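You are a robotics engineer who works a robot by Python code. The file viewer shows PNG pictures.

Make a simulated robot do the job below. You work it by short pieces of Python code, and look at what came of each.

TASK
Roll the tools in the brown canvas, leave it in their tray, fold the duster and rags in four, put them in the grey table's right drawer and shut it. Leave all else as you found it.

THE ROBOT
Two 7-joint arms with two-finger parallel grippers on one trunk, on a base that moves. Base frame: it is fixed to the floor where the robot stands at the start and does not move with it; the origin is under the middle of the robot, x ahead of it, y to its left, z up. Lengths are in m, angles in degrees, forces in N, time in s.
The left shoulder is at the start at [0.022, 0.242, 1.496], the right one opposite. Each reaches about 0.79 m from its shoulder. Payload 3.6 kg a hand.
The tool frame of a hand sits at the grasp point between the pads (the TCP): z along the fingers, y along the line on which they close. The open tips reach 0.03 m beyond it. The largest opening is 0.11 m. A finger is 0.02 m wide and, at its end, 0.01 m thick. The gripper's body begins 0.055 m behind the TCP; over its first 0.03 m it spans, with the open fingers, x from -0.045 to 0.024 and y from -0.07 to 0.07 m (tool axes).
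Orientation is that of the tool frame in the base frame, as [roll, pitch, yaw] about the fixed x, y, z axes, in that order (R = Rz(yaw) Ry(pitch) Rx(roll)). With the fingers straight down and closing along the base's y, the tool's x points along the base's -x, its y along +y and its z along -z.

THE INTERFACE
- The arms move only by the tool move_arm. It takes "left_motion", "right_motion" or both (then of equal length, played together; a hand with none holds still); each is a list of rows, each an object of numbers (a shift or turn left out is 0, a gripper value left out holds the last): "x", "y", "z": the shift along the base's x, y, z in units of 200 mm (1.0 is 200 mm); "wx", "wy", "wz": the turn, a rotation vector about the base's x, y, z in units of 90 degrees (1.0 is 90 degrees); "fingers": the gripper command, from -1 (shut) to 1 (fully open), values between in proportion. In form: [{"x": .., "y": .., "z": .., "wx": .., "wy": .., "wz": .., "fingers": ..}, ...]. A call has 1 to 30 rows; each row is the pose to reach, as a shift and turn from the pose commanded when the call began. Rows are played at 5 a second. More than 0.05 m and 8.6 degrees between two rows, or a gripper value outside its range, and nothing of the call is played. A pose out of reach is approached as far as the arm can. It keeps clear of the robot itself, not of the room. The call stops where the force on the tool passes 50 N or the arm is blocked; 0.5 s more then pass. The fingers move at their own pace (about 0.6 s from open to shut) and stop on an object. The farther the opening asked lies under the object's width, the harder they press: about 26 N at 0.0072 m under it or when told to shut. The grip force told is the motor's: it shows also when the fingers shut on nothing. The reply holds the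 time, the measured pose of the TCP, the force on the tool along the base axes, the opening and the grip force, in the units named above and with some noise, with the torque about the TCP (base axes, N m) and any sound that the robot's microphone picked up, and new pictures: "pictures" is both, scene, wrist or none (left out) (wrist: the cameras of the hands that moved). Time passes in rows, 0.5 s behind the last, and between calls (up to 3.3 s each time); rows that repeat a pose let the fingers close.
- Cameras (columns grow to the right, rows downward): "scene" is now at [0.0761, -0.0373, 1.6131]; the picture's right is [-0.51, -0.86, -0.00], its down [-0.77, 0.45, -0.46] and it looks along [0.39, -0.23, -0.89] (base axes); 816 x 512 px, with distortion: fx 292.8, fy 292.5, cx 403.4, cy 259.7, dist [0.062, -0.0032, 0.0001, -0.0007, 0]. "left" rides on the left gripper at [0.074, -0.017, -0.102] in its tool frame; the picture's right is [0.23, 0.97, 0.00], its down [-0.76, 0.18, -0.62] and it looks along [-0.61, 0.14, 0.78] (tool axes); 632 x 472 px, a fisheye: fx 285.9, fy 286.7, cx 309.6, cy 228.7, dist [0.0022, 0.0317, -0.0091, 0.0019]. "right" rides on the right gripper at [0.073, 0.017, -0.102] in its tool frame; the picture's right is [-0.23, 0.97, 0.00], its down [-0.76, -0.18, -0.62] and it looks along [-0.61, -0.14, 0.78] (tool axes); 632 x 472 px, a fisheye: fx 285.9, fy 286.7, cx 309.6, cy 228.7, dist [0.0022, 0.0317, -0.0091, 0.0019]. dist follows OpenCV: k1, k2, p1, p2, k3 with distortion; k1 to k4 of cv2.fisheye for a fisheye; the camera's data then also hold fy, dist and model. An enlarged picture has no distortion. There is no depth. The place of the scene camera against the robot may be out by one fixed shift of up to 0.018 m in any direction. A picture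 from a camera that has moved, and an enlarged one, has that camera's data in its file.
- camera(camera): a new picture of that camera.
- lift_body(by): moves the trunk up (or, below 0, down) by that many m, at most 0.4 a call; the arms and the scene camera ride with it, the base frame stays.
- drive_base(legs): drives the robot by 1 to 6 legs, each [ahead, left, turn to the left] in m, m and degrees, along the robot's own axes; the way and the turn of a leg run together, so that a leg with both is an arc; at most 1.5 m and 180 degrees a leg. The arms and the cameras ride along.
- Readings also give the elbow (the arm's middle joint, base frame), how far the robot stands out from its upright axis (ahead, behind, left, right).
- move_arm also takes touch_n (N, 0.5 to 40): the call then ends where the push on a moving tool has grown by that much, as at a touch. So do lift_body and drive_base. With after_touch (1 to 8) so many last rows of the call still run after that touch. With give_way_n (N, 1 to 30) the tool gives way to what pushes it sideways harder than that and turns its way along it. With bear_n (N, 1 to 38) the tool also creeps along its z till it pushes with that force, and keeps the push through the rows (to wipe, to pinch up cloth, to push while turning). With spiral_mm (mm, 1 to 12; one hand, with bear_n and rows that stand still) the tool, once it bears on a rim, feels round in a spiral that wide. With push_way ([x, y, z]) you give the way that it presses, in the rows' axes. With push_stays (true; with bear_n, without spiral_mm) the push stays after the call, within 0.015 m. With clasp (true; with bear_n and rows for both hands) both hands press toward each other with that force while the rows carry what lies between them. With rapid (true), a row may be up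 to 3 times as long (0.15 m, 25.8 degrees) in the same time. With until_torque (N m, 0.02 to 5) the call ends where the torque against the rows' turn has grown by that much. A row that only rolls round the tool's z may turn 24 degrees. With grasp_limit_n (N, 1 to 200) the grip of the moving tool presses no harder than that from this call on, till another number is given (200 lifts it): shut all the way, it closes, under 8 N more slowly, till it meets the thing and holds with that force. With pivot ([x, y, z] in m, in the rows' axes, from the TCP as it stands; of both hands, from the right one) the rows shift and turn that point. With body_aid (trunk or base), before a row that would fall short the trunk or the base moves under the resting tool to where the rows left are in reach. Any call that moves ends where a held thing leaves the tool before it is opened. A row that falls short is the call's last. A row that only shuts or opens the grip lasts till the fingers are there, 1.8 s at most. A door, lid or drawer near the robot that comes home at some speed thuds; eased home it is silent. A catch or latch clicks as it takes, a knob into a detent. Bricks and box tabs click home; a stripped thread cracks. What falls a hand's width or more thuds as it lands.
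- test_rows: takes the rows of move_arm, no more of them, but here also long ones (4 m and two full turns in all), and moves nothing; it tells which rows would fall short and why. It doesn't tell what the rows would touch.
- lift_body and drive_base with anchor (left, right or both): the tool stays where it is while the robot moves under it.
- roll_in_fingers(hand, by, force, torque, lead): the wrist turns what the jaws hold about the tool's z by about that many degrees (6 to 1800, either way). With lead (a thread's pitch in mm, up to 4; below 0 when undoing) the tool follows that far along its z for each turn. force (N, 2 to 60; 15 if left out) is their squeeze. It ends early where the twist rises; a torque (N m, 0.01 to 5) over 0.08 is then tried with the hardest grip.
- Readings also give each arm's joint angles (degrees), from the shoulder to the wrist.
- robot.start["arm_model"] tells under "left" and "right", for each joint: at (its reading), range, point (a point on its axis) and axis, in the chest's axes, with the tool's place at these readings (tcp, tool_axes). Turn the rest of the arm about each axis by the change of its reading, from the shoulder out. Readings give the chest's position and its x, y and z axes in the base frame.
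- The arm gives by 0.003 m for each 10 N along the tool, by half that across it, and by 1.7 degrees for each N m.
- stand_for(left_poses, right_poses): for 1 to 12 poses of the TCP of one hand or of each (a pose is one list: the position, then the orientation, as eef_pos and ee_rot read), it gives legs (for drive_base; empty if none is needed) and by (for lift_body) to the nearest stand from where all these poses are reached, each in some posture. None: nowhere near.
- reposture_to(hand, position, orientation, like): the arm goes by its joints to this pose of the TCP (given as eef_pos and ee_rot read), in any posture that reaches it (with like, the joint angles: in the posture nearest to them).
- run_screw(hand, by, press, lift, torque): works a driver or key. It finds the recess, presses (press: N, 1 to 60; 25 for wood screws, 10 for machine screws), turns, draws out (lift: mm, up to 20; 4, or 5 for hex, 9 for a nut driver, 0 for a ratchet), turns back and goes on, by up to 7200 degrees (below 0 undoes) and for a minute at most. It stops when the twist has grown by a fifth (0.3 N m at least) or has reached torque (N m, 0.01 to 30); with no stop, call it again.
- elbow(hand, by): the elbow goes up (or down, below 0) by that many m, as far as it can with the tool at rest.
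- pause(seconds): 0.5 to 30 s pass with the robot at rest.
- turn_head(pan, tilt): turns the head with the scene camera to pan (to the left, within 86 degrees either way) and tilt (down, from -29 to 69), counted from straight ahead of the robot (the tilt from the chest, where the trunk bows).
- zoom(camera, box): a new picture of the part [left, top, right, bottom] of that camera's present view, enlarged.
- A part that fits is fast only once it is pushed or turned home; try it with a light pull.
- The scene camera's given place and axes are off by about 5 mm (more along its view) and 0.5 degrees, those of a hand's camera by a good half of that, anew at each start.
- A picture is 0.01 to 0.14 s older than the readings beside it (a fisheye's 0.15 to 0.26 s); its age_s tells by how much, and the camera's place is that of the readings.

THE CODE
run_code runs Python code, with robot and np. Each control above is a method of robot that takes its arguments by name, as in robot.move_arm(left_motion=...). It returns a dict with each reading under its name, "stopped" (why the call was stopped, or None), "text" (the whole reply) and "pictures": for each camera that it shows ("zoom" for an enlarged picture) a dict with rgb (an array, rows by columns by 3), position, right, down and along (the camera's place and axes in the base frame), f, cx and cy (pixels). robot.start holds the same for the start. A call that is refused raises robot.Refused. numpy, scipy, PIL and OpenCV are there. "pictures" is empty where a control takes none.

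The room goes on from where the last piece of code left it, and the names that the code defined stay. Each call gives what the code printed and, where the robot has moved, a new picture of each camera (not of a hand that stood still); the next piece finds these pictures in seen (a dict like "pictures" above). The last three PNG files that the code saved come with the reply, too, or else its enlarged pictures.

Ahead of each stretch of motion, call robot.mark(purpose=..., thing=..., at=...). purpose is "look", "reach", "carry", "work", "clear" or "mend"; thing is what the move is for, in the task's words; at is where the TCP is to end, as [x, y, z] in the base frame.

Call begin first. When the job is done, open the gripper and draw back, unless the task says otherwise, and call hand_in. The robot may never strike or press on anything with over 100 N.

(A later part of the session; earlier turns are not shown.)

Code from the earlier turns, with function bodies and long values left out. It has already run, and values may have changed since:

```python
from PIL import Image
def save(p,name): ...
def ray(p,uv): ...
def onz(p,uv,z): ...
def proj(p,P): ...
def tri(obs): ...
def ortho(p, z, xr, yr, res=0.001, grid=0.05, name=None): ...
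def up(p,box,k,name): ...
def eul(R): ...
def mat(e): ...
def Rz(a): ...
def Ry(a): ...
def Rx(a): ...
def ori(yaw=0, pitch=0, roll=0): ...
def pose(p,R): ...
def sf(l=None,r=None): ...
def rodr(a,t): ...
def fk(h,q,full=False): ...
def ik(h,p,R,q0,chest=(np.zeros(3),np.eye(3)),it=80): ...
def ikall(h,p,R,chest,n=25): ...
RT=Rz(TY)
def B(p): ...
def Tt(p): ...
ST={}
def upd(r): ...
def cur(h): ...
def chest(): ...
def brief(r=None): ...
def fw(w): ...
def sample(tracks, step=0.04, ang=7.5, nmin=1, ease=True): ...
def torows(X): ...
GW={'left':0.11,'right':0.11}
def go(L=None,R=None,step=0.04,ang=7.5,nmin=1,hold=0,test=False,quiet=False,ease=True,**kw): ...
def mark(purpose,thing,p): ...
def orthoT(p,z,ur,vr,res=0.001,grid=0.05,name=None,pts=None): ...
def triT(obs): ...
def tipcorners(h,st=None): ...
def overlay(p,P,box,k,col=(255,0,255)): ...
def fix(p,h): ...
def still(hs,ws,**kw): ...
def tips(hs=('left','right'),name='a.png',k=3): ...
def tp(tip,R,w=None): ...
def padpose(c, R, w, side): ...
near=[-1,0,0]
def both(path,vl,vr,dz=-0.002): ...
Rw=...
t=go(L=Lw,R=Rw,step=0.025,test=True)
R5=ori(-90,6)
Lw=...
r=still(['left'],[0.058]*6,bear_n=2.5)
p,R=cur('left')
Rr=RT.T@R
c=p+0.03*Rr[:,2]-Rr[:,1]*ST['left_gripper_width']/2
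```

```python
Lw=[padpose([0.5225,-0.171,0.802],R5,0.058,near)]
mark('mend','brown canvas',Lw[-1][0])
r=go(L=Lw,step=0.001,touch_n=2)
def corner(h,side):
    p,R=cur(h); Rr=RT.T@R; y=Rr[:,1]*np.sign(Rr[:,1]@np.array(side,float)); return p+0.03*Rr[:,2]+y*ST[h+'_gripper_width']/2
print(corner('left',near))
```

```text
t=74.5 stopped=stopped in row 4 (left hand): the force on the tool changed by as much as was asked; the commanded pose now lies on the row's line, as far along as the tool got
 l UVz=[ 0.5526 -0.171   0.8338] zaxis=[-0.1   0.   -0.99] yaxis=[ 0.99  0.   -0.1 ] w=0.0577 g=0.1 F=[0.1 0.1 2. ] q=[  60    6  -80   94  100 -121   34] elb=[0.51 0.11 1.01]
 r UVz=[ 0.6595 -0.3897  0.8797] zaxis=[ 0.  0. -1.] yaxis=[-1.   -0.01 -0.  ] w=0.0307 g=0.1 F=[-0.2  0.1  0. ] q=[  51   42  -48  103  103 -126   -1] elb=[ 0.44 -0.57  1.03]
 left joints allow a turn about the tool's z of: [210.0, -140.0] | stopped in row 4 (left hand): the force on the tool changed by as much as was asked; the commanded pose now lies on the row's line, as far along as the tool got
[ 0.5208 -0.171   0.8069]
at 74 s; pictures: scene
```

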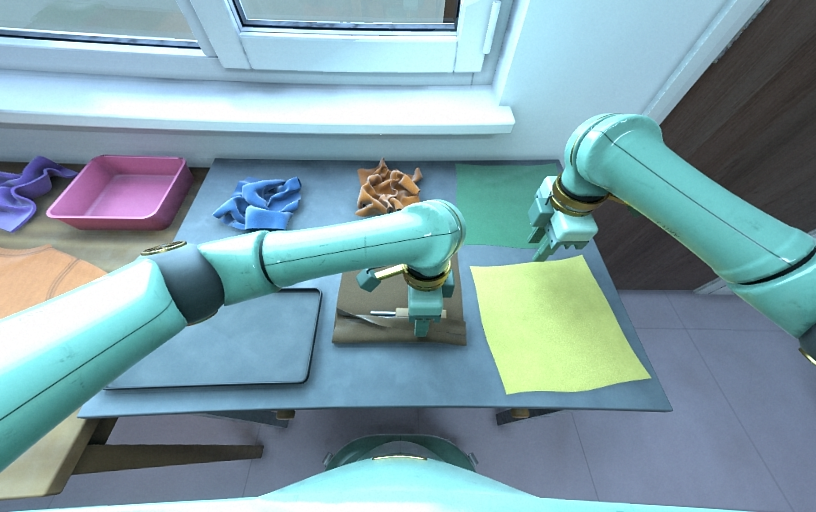

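```python
Lw=[padpose([u,-0.171,z],R5,0.058,near) for u,z in [(0.528,0.8069),(0.535,0.8071),(0.539,0.8095),(0.543,0.8112),(0.55,0.8114),(0.557,0.8114)]]
mark('mend','brown canvas',Lw[-1][0])
r=go(L=Lw,step=0.0025,bear_n=2)
print(corner('left',near))
a=robot.zoom(camera='scene',box=[315,275,485,365])['pictures']['zoom']
```

```text
t=78.0 stopped=None
 l UVz=[ 0.5881 -0.1712  0.8346] zaxis=[-0.11 -0.   -0.99] yaxis=[ 0.99 -0.01 -0.11] w=0.0581 g=0.1 F=[-0.8  0.5  2.4] q=[  62    5  -77   86  100 -119   26] elb=[0.51 0.1  1.01]
 r UVz=[ 0.6596 -0.3897  0.8796] zaxis=[ 0.  0. -1.] yaxis=[-1.   -0.01 -0.  ] w=0.0307 g=0.1 F=[-0.1  0.1 -0.1] q=[  51   42  -48  103  103 -126   -1] elb=[ 0.44 -0.57  1.03]
 left joints allow a turn about the tool's z of: [200.0, -150.0]
[ 0.556  -0.1711  0.8079]
at 78 s; pictures: scene, left, 091_zoom.png
```

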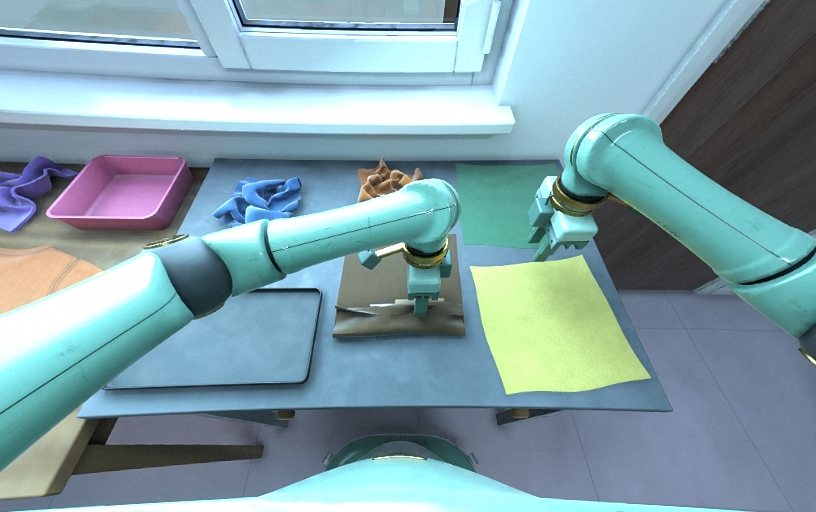

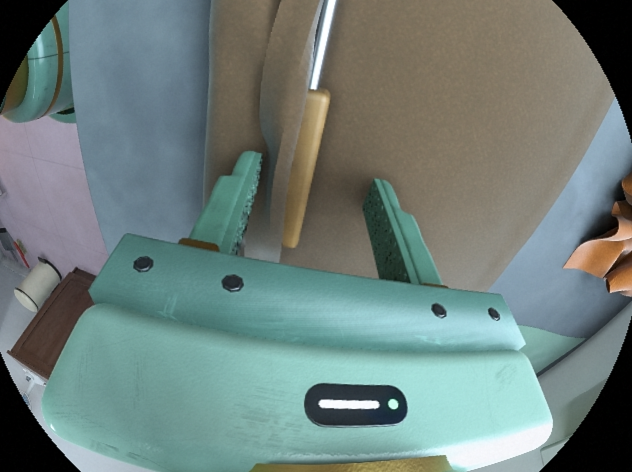

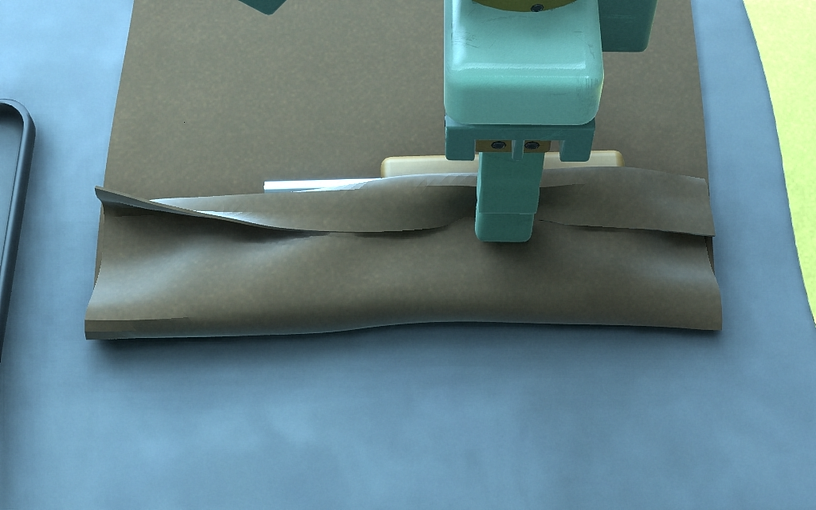

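```python
Lw=[tp([0.587,-0.165,0.835],ori(-90,4),0.058),tp([0.64,-0.10,0.845],ori(-90,0),0.03),tp([0.728,-0.05,0.812],ori(-90,0),0.019)]
Rw=[tp([0.665,-0.385,0.85],ori(90,0),0.03),tp([0.70,-0.32,0.84],ori(90,0),0.022),tp([0.728,-0.22,0.810],ori(90,0),0.019)]
t=go(L=Lw,R=Rw,step=0.03,test=True)
if 'every row' in t['text']:
    mark('reach','brown canvas',Lw[-1][0])
    r=go(L=Lw,R=Rw,step=0.03)
    def wr(h): return fix(robot.camera(camera=h)['pictures'][h],h)
    Image.fromarray(np.hstack([orthoT(wr('left'),0.792,(0.49,0.78),(-0.14,0.04),0.0004,grid=0.02),orthoT(wr('right'),0.790,(0.49,0.78),(-0.31,-0.13),0.0004,grid=0.02)])).save('b.png')
    a=robot.zoom(camera='scene',box=[315,275,485,365])['pictures']['zoom'];save(a,'a.png')
```

```text
9 rows: every row is in reach
t=80.4 stopped=None
 l UVz=[ 0.7286 -0.0495  0.8415] zaxis=[ 0.  0. -1.] yaxis=[ 1. -0.  0.] w=0.0181 g=0.0 F=[-0.2  0.2  0.1] q=[  65   14  -66   71   92 -113   -3] elb=[0.52 0.15 1.04]
 r UVz=[ 0.7278 -0.22    0.8402] zaxis=[-0. -0. -1.] yaxis=[-1.  0.  0.] w=0.0200 g=0.2 F=[-0.1  0.1  0. ] q=[  60   11  -57   71   87 -119   -3] elb=[ 0.51 -0.41  1.02]
 left joints allow a turn about the tool's z of: [160.0, -170.0] | right joints allow a turn about the tool's z of: [200.0, -160.0]
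at 80 s; pictures: scene, right, left, b.png, a.png
```

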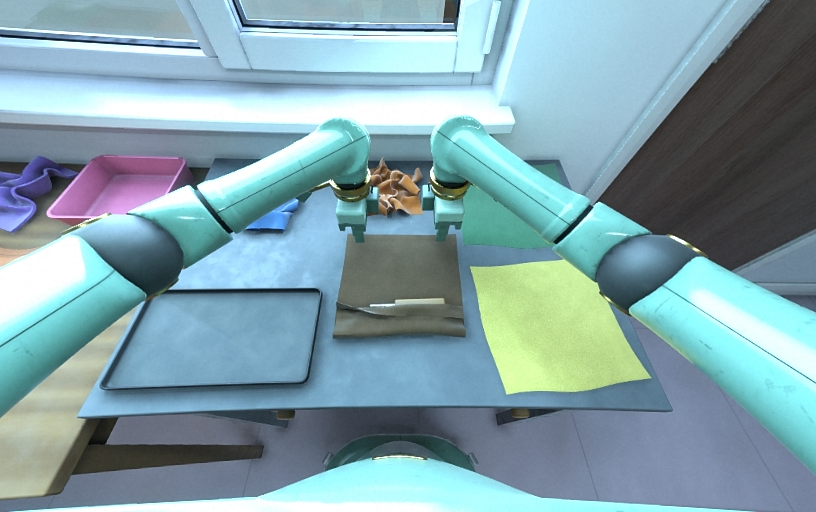

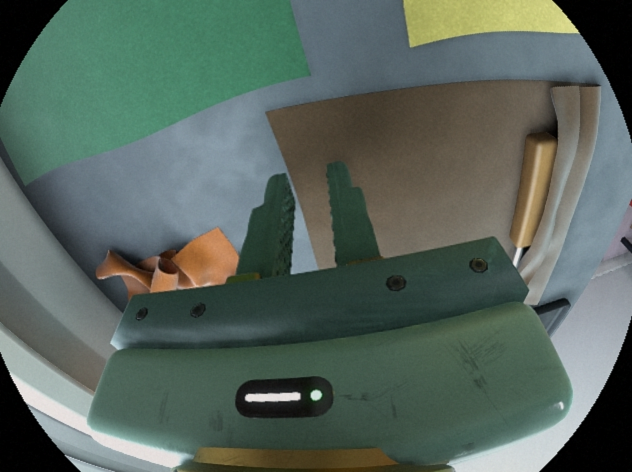

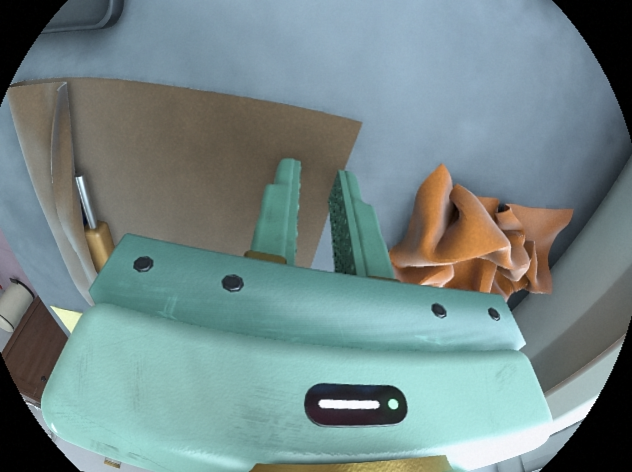

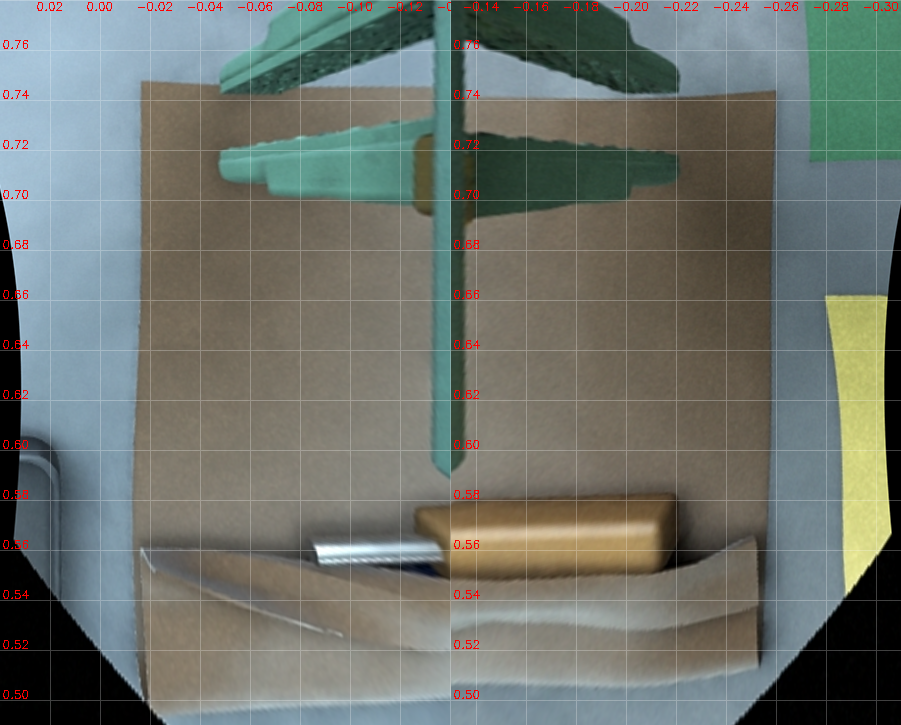

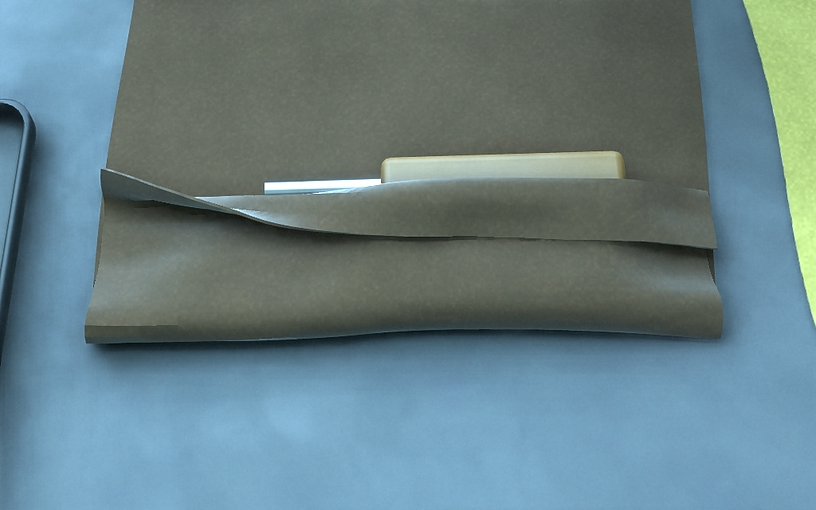

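```python
mark('reach','brown canvas',[0.733,-0.05,0.821])
r=go(L=[([0.733,-0.05,0.8245],ori(-90),0.019)],R=[([0.727,-0.22,0.8225],ori(90),0.019)],step=0.008,quiet=True)
mark('work','brown canvas',[0.733,-0.05,0.821])
r=still(['left','right'],[0.019]*4+[0.0125,0.006,0.0],bear_n=7); brief(r)
tips()
```

```text
t=83.5 stopped=None
 l UVz=[ 0.7332 -0.0496  0.8234] zaxis=[ 0.01 -0.01 -1.  ] yaxis=[1.   0.   0.01] w=0.0000 g=18.8 F=[0.  0.8 8.4] q=[  64   13  -66   68   88 -109   -8] elb=[0.52 0.15 1.03]
 r UVz=[ 0.7272 -0.2193  0.818 ] zaxis=[ 0.01  0.   -1.  ] yaxis=[-1.   -0.   -0.01] w=0.0019 g=25.8 F=[0.9 0.3 6.4] q=[  59   10  -57   68   83 -115   -7] elb=[ 0.51 -0.41  1.01]
 left joints allow a turn about the tool's z of: [160.0, -180.0] | right joints allow a turn about the tool's z of: [180.0, -160.0]
at 84 s; pictures: scene, right, left, a.png
```

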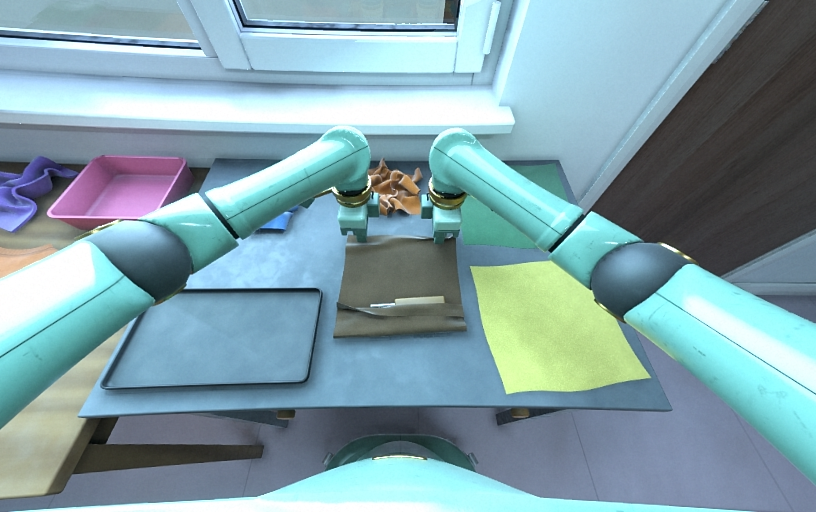

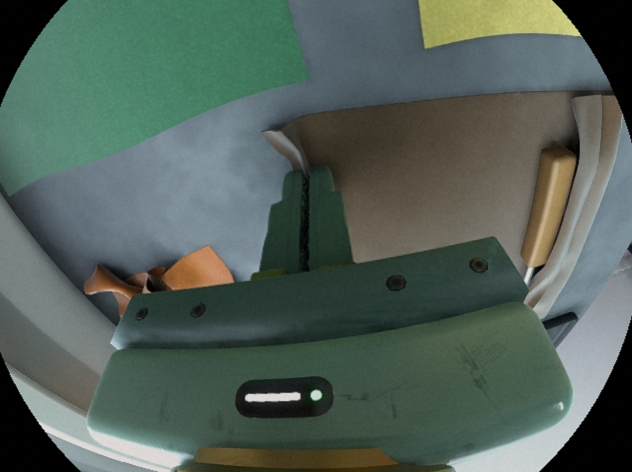

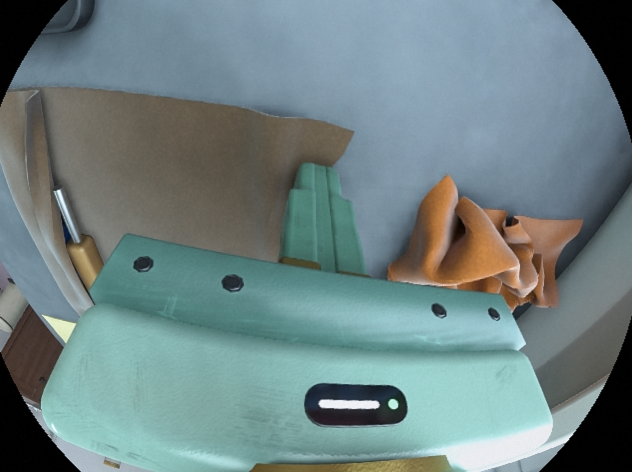

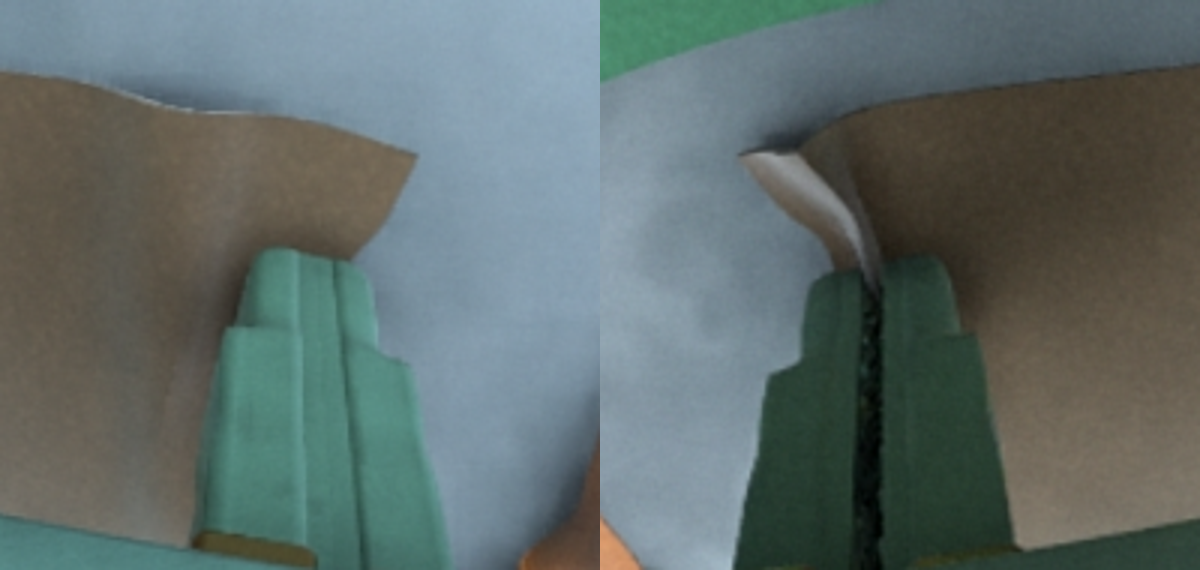

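```python
mark('mend','brown canvas',[0.729,-0.05,0.832])
GW['left']=0.0
r=go(L=[([0.733,-0.05,0.831],ori(-90),0.0),([0.729,-0.05,0.833],ori(-90),0.025)],step=0.005,hold=1)
def wr(h): return fix(robot.camera(camera=h)['pictures'][h],h)
orthoT(wr('left'),0.793,(0.66,0.78),(-0.12,0.02),0.0002,grid=0.01,name='a.png');
```

```text
t=84.7 stopped=None
 l UVz=[ 0.728  -0.05    0.8305] zaxis=[-0.  0. -1.] yaxis=[ 1.  0. -0.] w=0.0248 g=0.2 F=[-0.   0.3  0. ] q=[  64   13  -66   70   91 -111   -5] elb=[0.52 0.15 1.03]
 r UVz=[ 0.7273 -0.2193  0.818 ] zaxis=[ 0.01  0.   -1.  ] yaxis=[-1.   -0.   -0.01] w=0.0022 g=26.2 F=[0.3 0.4 7.3] q=[  59   10  -57   68   83 -115   -7] elb=[ 0.51 -0.41  1.01]
 left joints allow a turn about the tool's z of: [160.0, -170.0]
at 85 s; pictures: scene, left, a.png
```

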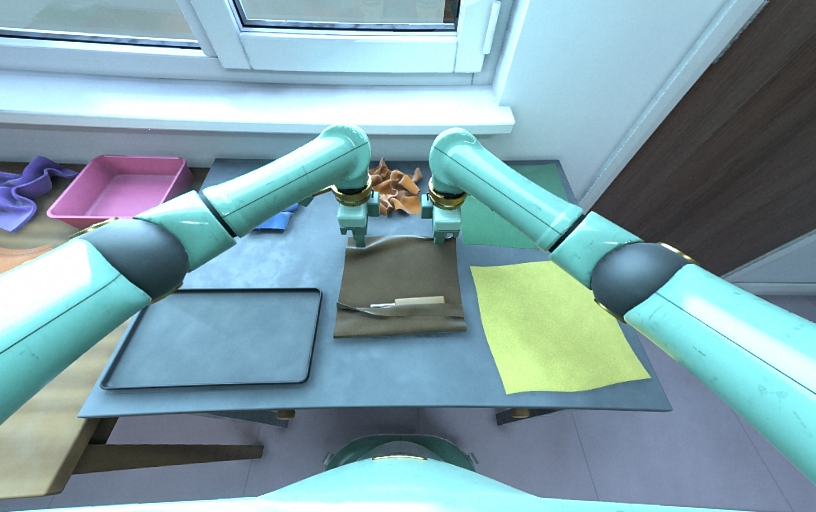

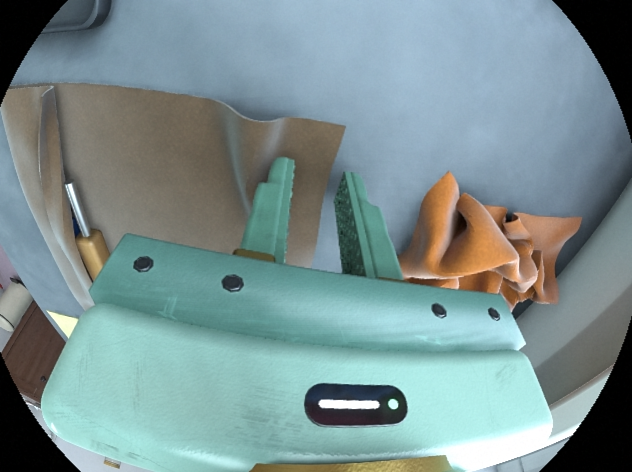

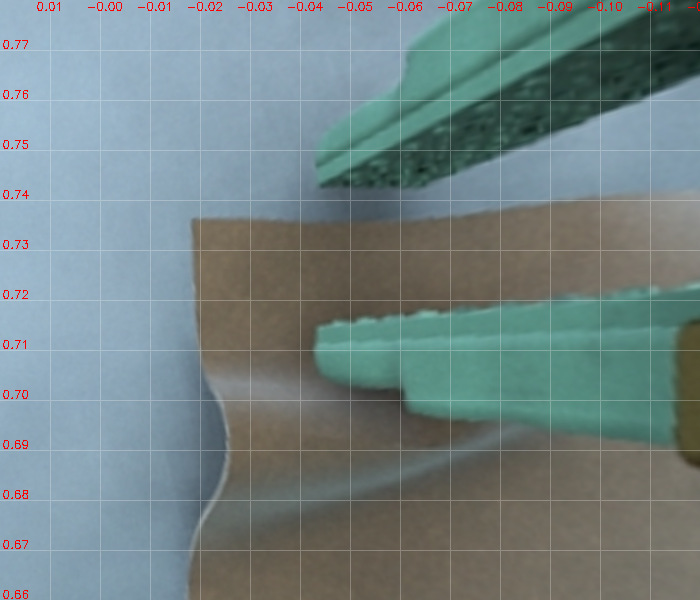

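```python
mark('mend','brown canvas',[0.718,-0.05,0.822])
r=go(L=[([0.7185,-0.05,0.829],ori(-90),0.025),([0.718,-0.05,0.8245],ori(-90),0.025)],step=0.008,quiet=True)
t0=np.array(ST['left_torque']); f0=np.array(ST['left_ft_force'])
r=still(['left'],[0.025]*5,bear_n=8); brief(r)
print(Tt(t0),Tt(f0),Tt(ST['left_torque']),Tt(ST['right_torque']))
```

```text
t=86.8 stopped=None
 l UVz=[ 0.7188 -0.0505  0.8233] zaxis=[-0. -0. -1.] yaxis=[ 1. -0. -0.] w=0.0244 g=0.1 F=[-1.2  1.3  8.2] q=[  63   14  -66   72   90 -111   -4] elb=[0.52 0.16 1.03]
 r UVz=[ 0.7271 -0.2193  0.818 ] zaxis=[ 0.01  0.   -1.  ] yaxis=[-1.   -0.   -0.01] w=0.0019 g=25.9 F=[1.5 0.3 6.8] q=[  58   10  -57   68   83 -115   -7] elb=[ 0.51 -0.41  1.01]
 left joints allow a turn about the tool's z of: [160.0, -170.0]
[-0.001  0.01   0.02 ] [0.2693 0.3278 1.1   ] [ 0.0357 -0.0568  0.03  ] [ 0.0209 -0.008   0.    ]
at 87 s; pictures: scene, left
```

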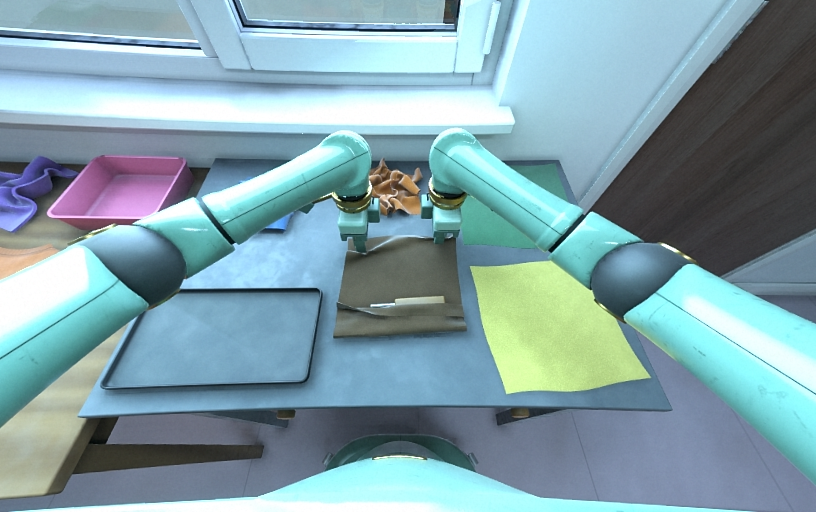

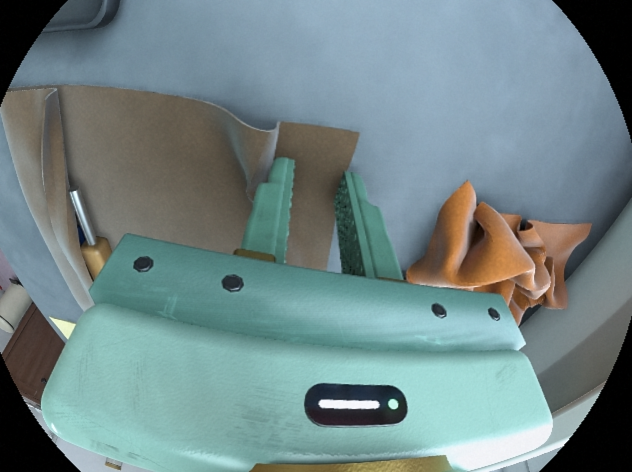

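```python
def cop(h):
    F=Tt(ST[h+'_ft_force']); T=Tt(ST[h+'_torque']); z=-0.03
    return np.array([(z*F[0]-T[1])/F[2],(T[0]+z*F[1])/F[2]])
print(cop('left'))
p,R=cur('left'); tip=p+0.03*(RT.T@R)[:,2]
r=go(L=[tp(tip-[0,0,0.002],ori(-90,-0.8))],hold=3,bear_n=8); print(cop('left'))
if abs(cop('left')[0])<0.008:
    r=still(['left'],[0.018,0.012,0.006,0.0],bear_n=8); brief(r)
    tips()
```

```text
[ 0.0114 -0.0003]
t=87.8 stopped=None
 l UVz=[ 0.7181 -0.0507  0.8233] zaxis=[ 0.01  0.   -1.  ] yaxis=[1.   0.   0.01] w=0.0244 g=0.0 F=[1.  0.9 7.2] q=[  63   15  -67   73   89 -110   -3] elb=[0.52 0.16 1.03]
 r UVz=[ 0.7272 -0.2193  0.818 ] zaxis=[ 0.01  0.   -1.  ] yaxis=[-1.   -0.   -0.01] w=0.0022 g=26.4 F=[0.8 0.5 6.9] q=[  58   10  -57   68   83 -115   -7] elb=[ 0.51 -0.41  1.01]
 left joints allow a turn about the tool's z of: [160.0, -170.0]
[-0.0127 -0.0032]
at 88 s; pictures: scene
```

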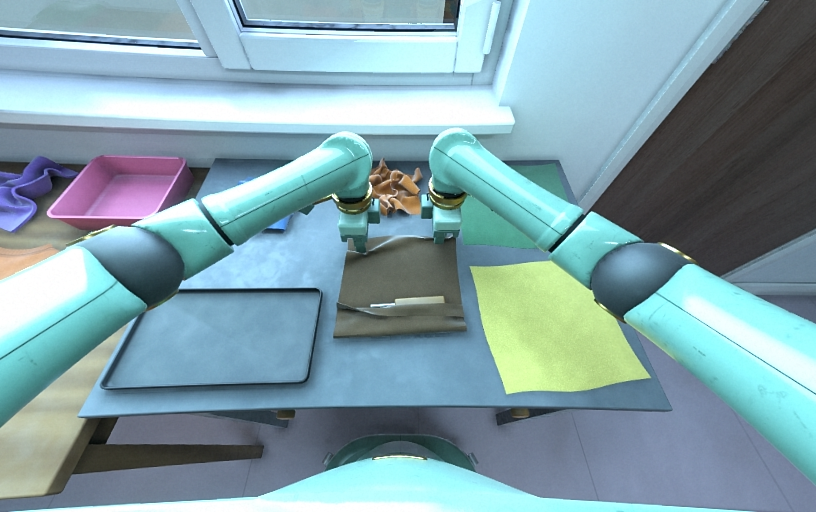

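```python
p,R=cur('left'); tip=p+0.03*(RT.T@R)[:,2]
Rn=RT@Ry(0.3)@RT.T@R
r=go(L=[tp(tip-[0,0,0.002],Rn)],hold=2,bear_n=8,quiet=True); print(cop('left'))
r=still(['left'],[0.018,0.012,0.006,0.0],bear_n=8); brief(r)
tips()
```

```text
[ 0.0063 -0.0041]
t=90.5 stopped=None
 l UVz=[ 0.718  -0.0507  0.8232] zaxis=[ 0.01 -0.   -1.  ] yaxis=[1.   0.01 0.01] w=0.0022 g=24.1 F=[-2.1  1.1 10.4] q=[  62   15  -66   73   89 -110   -3] elb=[0.52 0.16 1.02]
 r UVz=[ 0.7269 -0.2194  0.818 ] zaxis=[ 0.01  0.   -1.  ] yaxis=[-1.   -0.   -0.01] w=0.0019 g=25.7 F=[1.3 0.5 5.6] q=[  58   10  -57   68   83 -115   -7] elb=[ 0.51 -0.41  1.01]
 left joints allow a turn about the tool's z of: [160.0, -170.0]
at 91 s; pictures: scene, left, a.png
```

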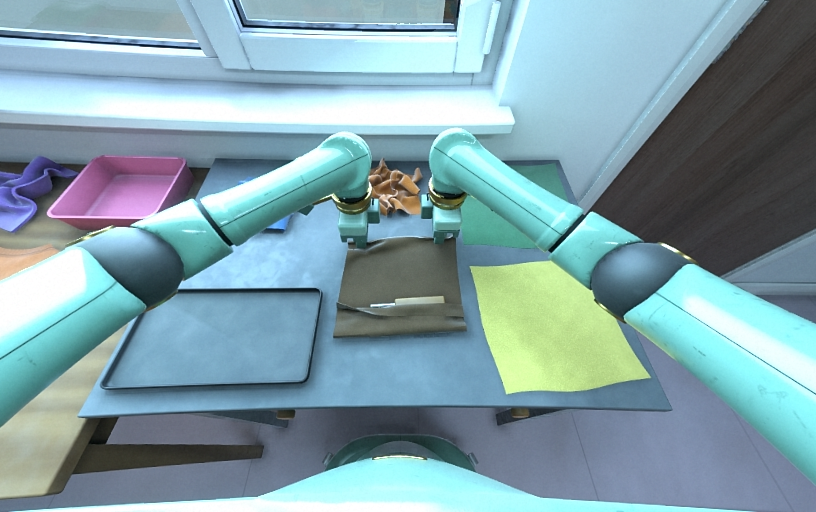

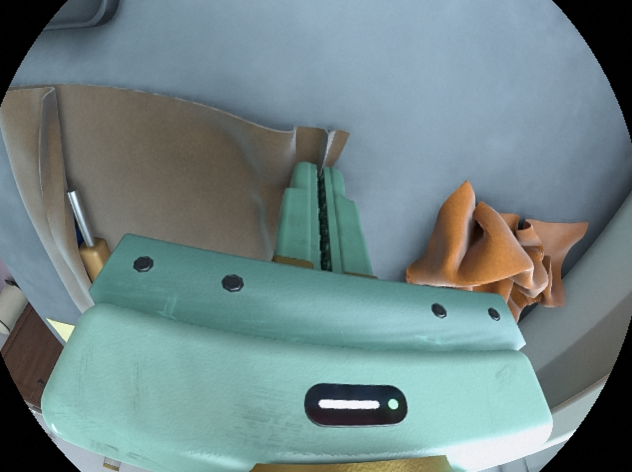

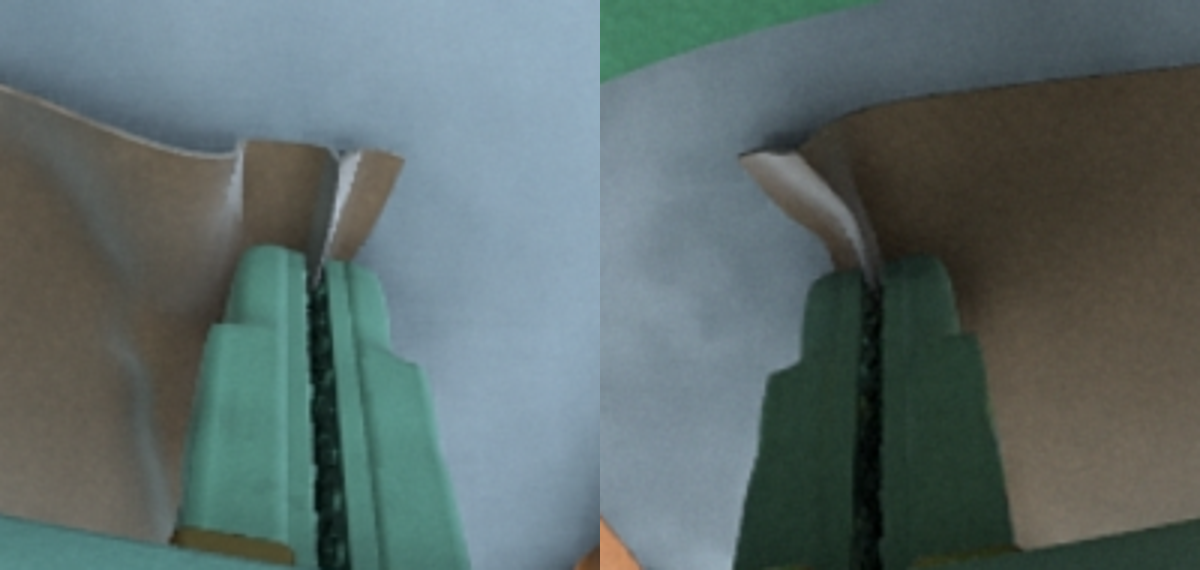

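```python
def fixs(p):
    q=dict(p); q['position']=p['position']+B([0.007,-0.0035,0]); return q
ZT=0.791
pl=[(0.716,0.812,0),(0.695,0.858,-3),(0.645,0.90,-7),(0.585,0.912,-10),(0.52,0.895,-13),(0.477,0.855,-15),(0.462,0.82,-15),(0.460,0.806,-15)]
Lw=[tp([u,-0.0507,z],ori(-90,a)) for u,z,a in pl]
du=[0.007,0.006,0.005,0.004,0.004,0.004,0.004,0.004]
Rw=[tp([u+d,-0.2194,z-0.003],ori(90,a)) for (u,z,a),d in zip(pl,du)]
t=go(L=Lw,R=Rw,step=0.025,test=True)
if 'every row' in t['text']:
    mark('work','brown canvas',Lw[-1][0])
    r=go(L=Lw,R=Rw,step=0.025)
    a=robot.zoom(camera='scene',box=[315,275,485,385])['pictures']['zoom']
```

```text
17 rows: left hand would fall short: row 15, 16, 17 (row 15: the arm would meet the robot's body; short by 0.009 m and 0.0 degrees; the last pose is in reach with the trunk moved by 0.05 m; with body_aid the robot looks for a place from which the rows are in reach)
at 91 s; pictures: scene
```

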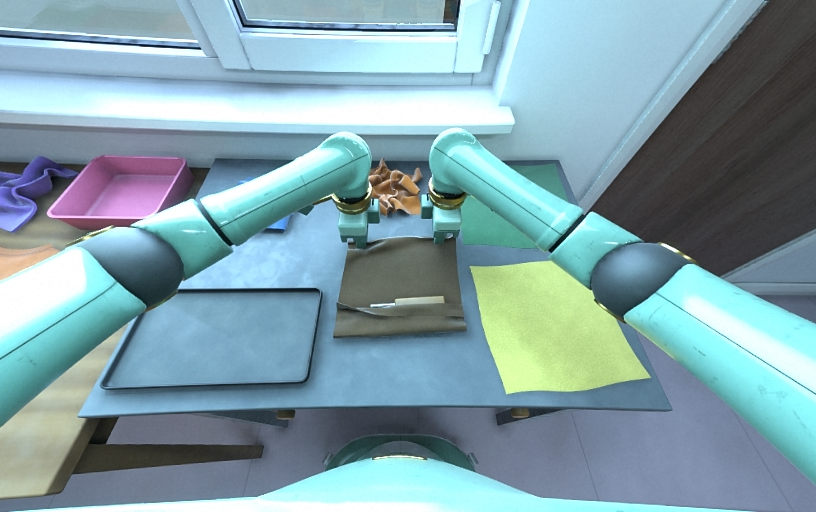

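```python
pl=[(0.716,0.812,0),(0.695,0.858,-2),(0.645,0.90,-4),(0.585,0.912,-6),(0.52,0.895,-7),(0.477,0.855,-7),(0.462,0.82,-7),(0.460,0.806,-7)]
Lw=[tp([u,-0.0507,z],ori(-90,a)) for u,z,a in pl]
Rw=[tp([u+d,-0.2194,z-0.003],ori(90,a)) for (u,z,a),d in zip(pl,du)]
t=go(L=Lw,R=Rw,step=0.025,test=True)
if 'every row' in t['text']:
    mark('work','brown canvas',Lw[-1][0])
    r=go(L=Lw,R=Rw,step=0.025)
    a=robot.zoom(camera='scene',box=[315,275,485,385])['pictures']['zoom']
```

```text
17 rows: every row is in reach
t=94.5 stopped=None
 l UVz=[ 0.4564 -0.0501  0.8323] zaxis=[ 0.11  0.   -0.99] yaxis=[ 0.99 -0.    0.11] w=0.0019 g=23.9 F=[0.3 0.  0.2] q=[  55   30  -91  133   84 -124   52] elb=[0.47 0.24 1.  ]
 r UVz=[ 0.4599 -0.2206  0.8302] zaxis=[ 0.11  0.   -0.99] yaxis=[-0.99  0.   -0.11] w=0.0019 g=26.0 F=[-0.1 -0.   0.2] q=[  46   29  -82  132   84 -131   49] elb=[ 0.44 -0.51  0.97]
 left joints allow a turn about the tool's z of: [230.0, -120.0] | right joints allow a turn about the tool's z of: [120.0, -220.0]
at 94 s; pictures: scene, right, left, 121_zoom.png
```

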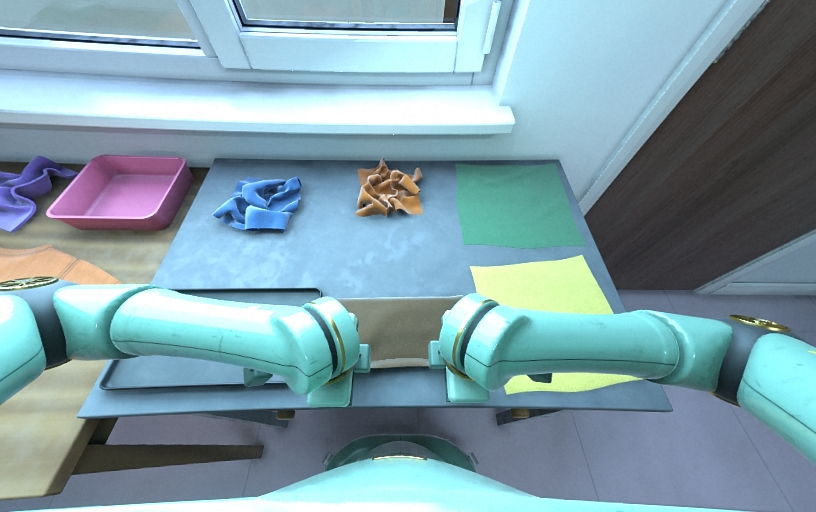

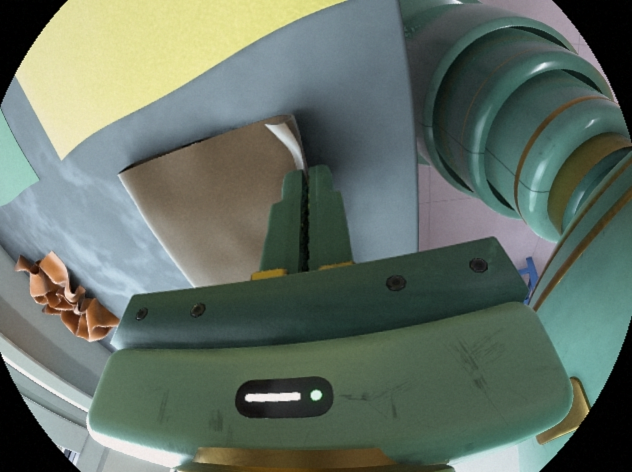

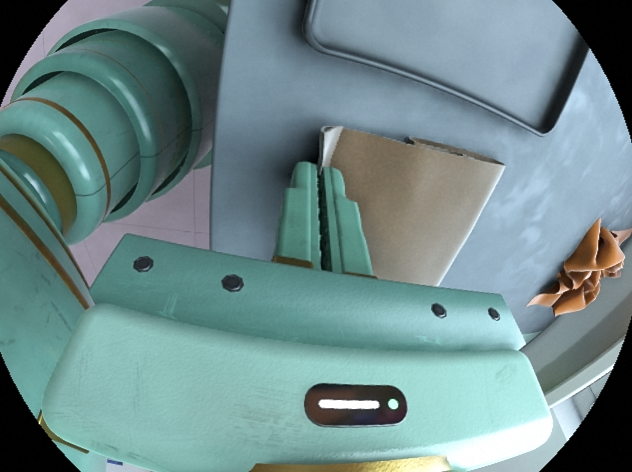

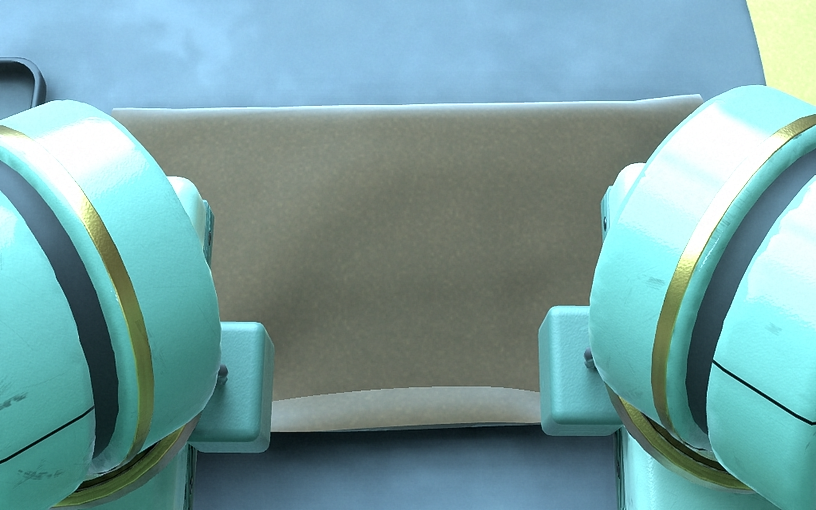

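```python
mark('clear','brown canvas',[0.47,-0.05,0.87])
Lw=[tp([0.458,-0.05,0.805],ori(-90,-7),0.028),tp([0.46,-0.05,0.825],ori(-90,-5),0.035),tp([0.49,-0.04,0.85],ori(-90,0),0.06)]
Rw=[tp([0.462,-0.22,0.803],ori(90,-7),0.028),tp([0.464,-0.222,0.823],ori(90,-5),0.035),tp([0.50,-0.30,0.86],ori(90,0),0.035)]
r=go(L=[(None,None,0.026)],R=[(None,None,0.026)],quiet=True)
r=go(L=Lw,R=Rw,step=0.025)
a=robot.zoom(camera='scene',box=[315,275,485,385])['pictures']['zoom']
Image.fromarray(np.hstack([orthoT(wr('left'),0.80,(0.42,0.62),(-0.14,0.04),0.0004,grid=0.02),orthoT(wr('right'),0.80,(0.42,0.62),(-0.31,-0.13),0.0004,grid=0.02)])).save('b.png');save(a,'a.png')
```

```text
t=96.7 stopped=None
 l UVz=[ 0.4896 -0.0399  0.8798] zaxis=[-0. -0. -1.] yaxis=[ 1.    0.01 -0.  ] w=0.0599 g=0.1 F=[-0.2 -0.1  0.2] q=[  63   33  -83  132  103 -123   48] elb=[0.49 0.25 1.04]
 r UVz=[ 0.5    -0.2996  0.8903] zaxis=[ 0. -0. -1.] yaxis=[-1. -0. -0.] w=0.0352 g=0.0 F=[-0.1 -0.  -0.1] q=[  53   44  -69  136  106 -129   38] elb=[ 0.44 -0.58  1.03]
 left joints allow a turn about the tool's z of: [230.0, -120.0] | right joints allow a turn about the tool's z of: [130.0, -220.0]
at 97 s; pictures: scene, right, left, b.png, a.png
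```

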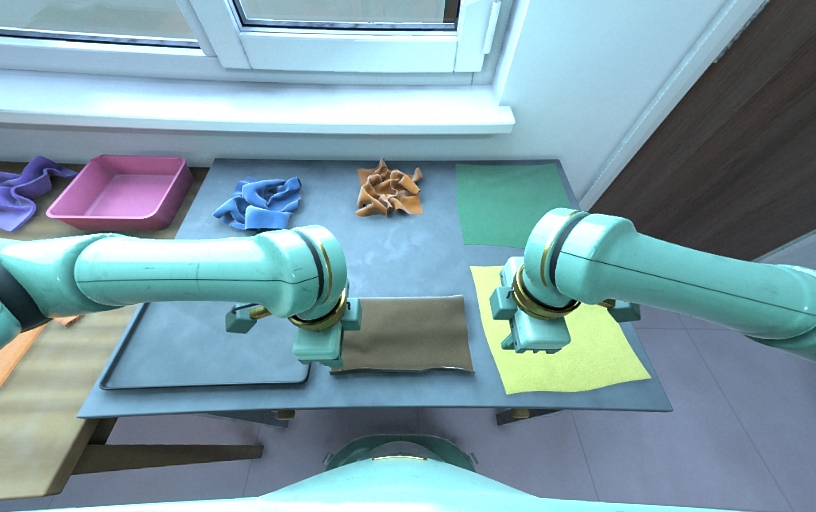

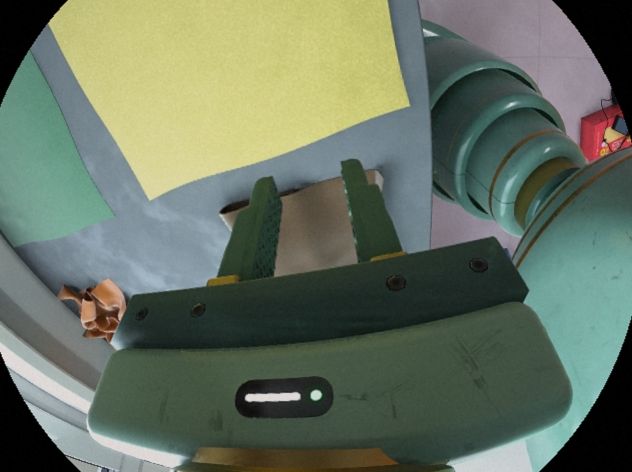

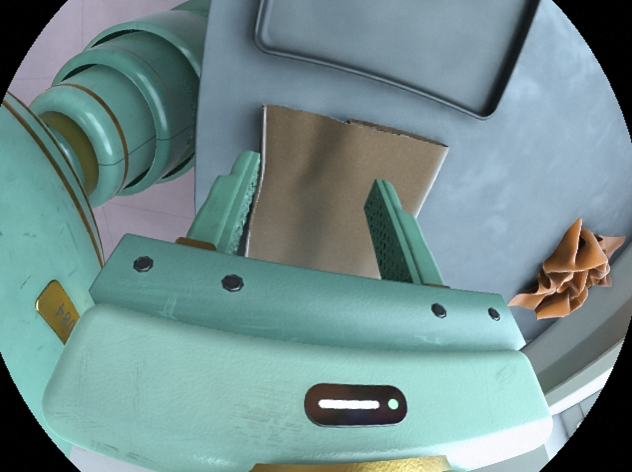

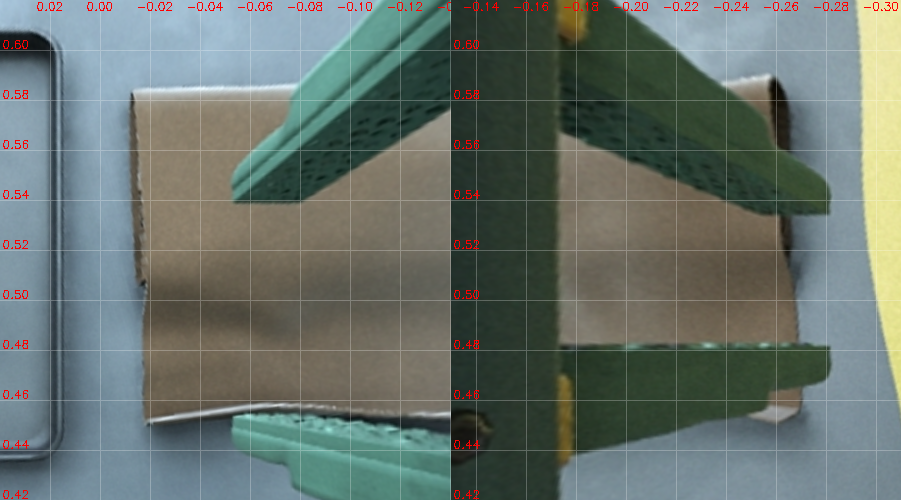

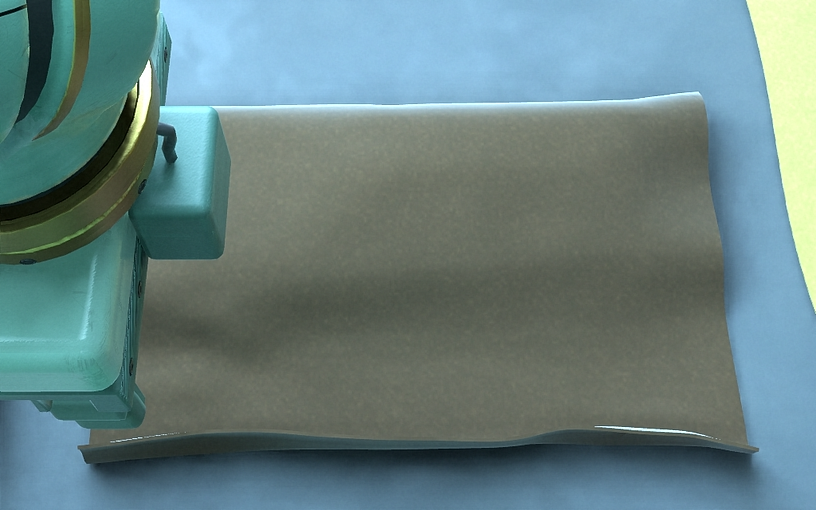

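```python
Lw=[([0.53,-0.11,0.872],ori(-90,-0.5),0.088),([0.549,-0.15,0.853],ori(-90,-0.5),0.092),([0.549,-0.15,0.8255],ori(-90,-0.5),0.092)]
Rw=[([0.51,-0.35,0.89],ori(90),0.035),([0.52,-0.38,0.885],ori(90),0.035),([0.52,-0.385,0.885],ori(90),0.035)]
mark('reach','brown canvas',Lw[-1][0])
r=go(L=Lw,R=Rw,step=0.02)
tips(('left',))
```

```text
t=99.0 stopped=None
 l UVz=[ 0.5491 -0.1508  0.8257] zaxis=[ 0.01  0.01 -1.  ] yaxis=[ 1.   -0.    0.01] w=0.0918 g=0.1 F=[0.1 0.2 0.3] q=[  59   11  -82  101   92 -119   36] elb=[0.5  0.13 1.  ]
 r UVz=[ 0.5202 -0.3845  0.8855] zaxis=[ 0.   -0.01 -1.  ] yaxis=[-1. -0. -0.] w=0.0352 g=0.1 F=[-0.2 -0.1 -0.1] q=[  46   60  -58  134  102 -118   15] elb=[ 0.38 -0.64  1.06]
 left joints allow a turn about the tool's z of: [200.0, -130.0] | right joints allow a turn about the tool's z of: [160.0, -190.0]
at 99 s; pictures: scene, right, left, a.png
```

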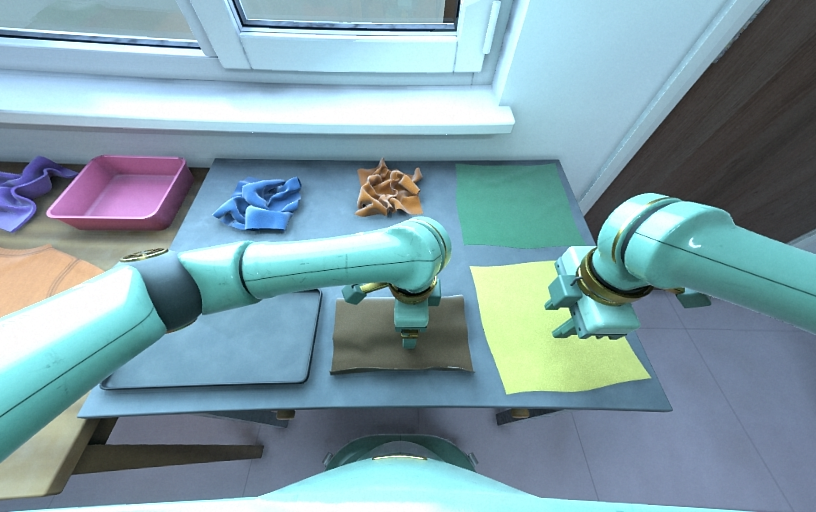

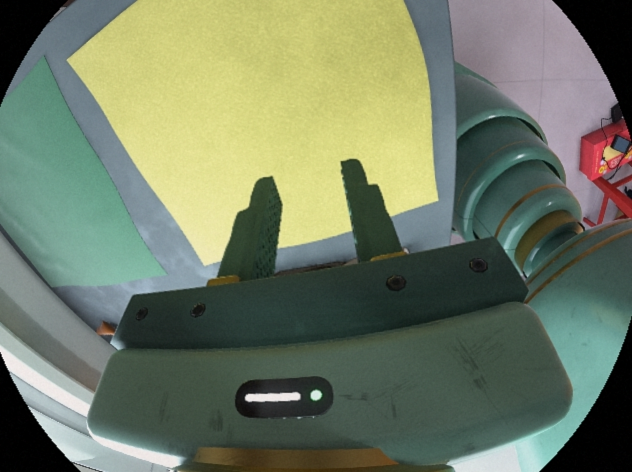

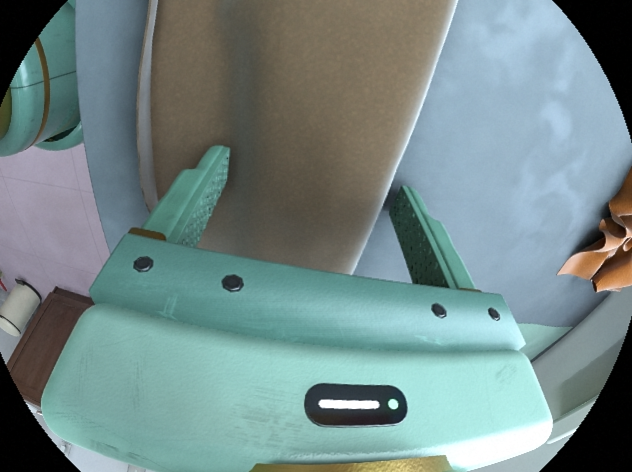

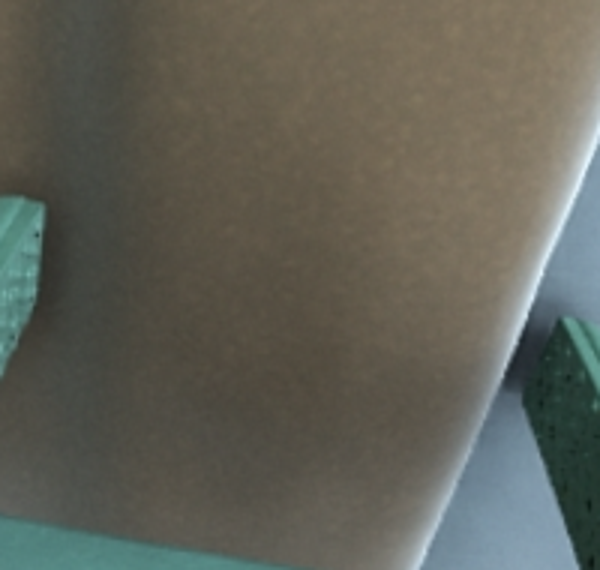

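```python
mark('reach','brown canvas',[0.554,-0.151,0.8245])
r=go(L=[([0.554,-0.151,0.8243],ori(-90,-0.5),0.07)],nmin=3,quiet=True)
r=still(['left'],[0.0],grasp_limit_n=18); brief(r)
a=robot.zoom(camera='scene',box=[315,275,485,385])['pictures']['zoom']
```

```text
t=102.2 stopped=None
 l UVz=[ 0.5544 -0.1503  0.8244] zaxis=[ 0. -0. -1.] yaxis=[ 1. -0.  0.] w=0.0340 g=14.8 F=[ 0.8 -0.   1. ] q=[  59   11  -81  100   92 -118   34] elb=[0.5  0.13 1.  ]
 r UVz=[ 0.5201 -0.3843  0.8855] zaxis=[ 0.   -0.01 -1.  ] yaxis=[-1. -0. -0.] w=0.0352 g=0.0 F=[-0.2  0.1  0.1] q=[  46   60  -58  134  102 -118   15] elb=[ 0.38 -0.64  1.06]
 left joints allow a turn about the tool's z of: [200.0, -130.0]
at 102 s; pictures: scene, left, 134_zoom.png
```

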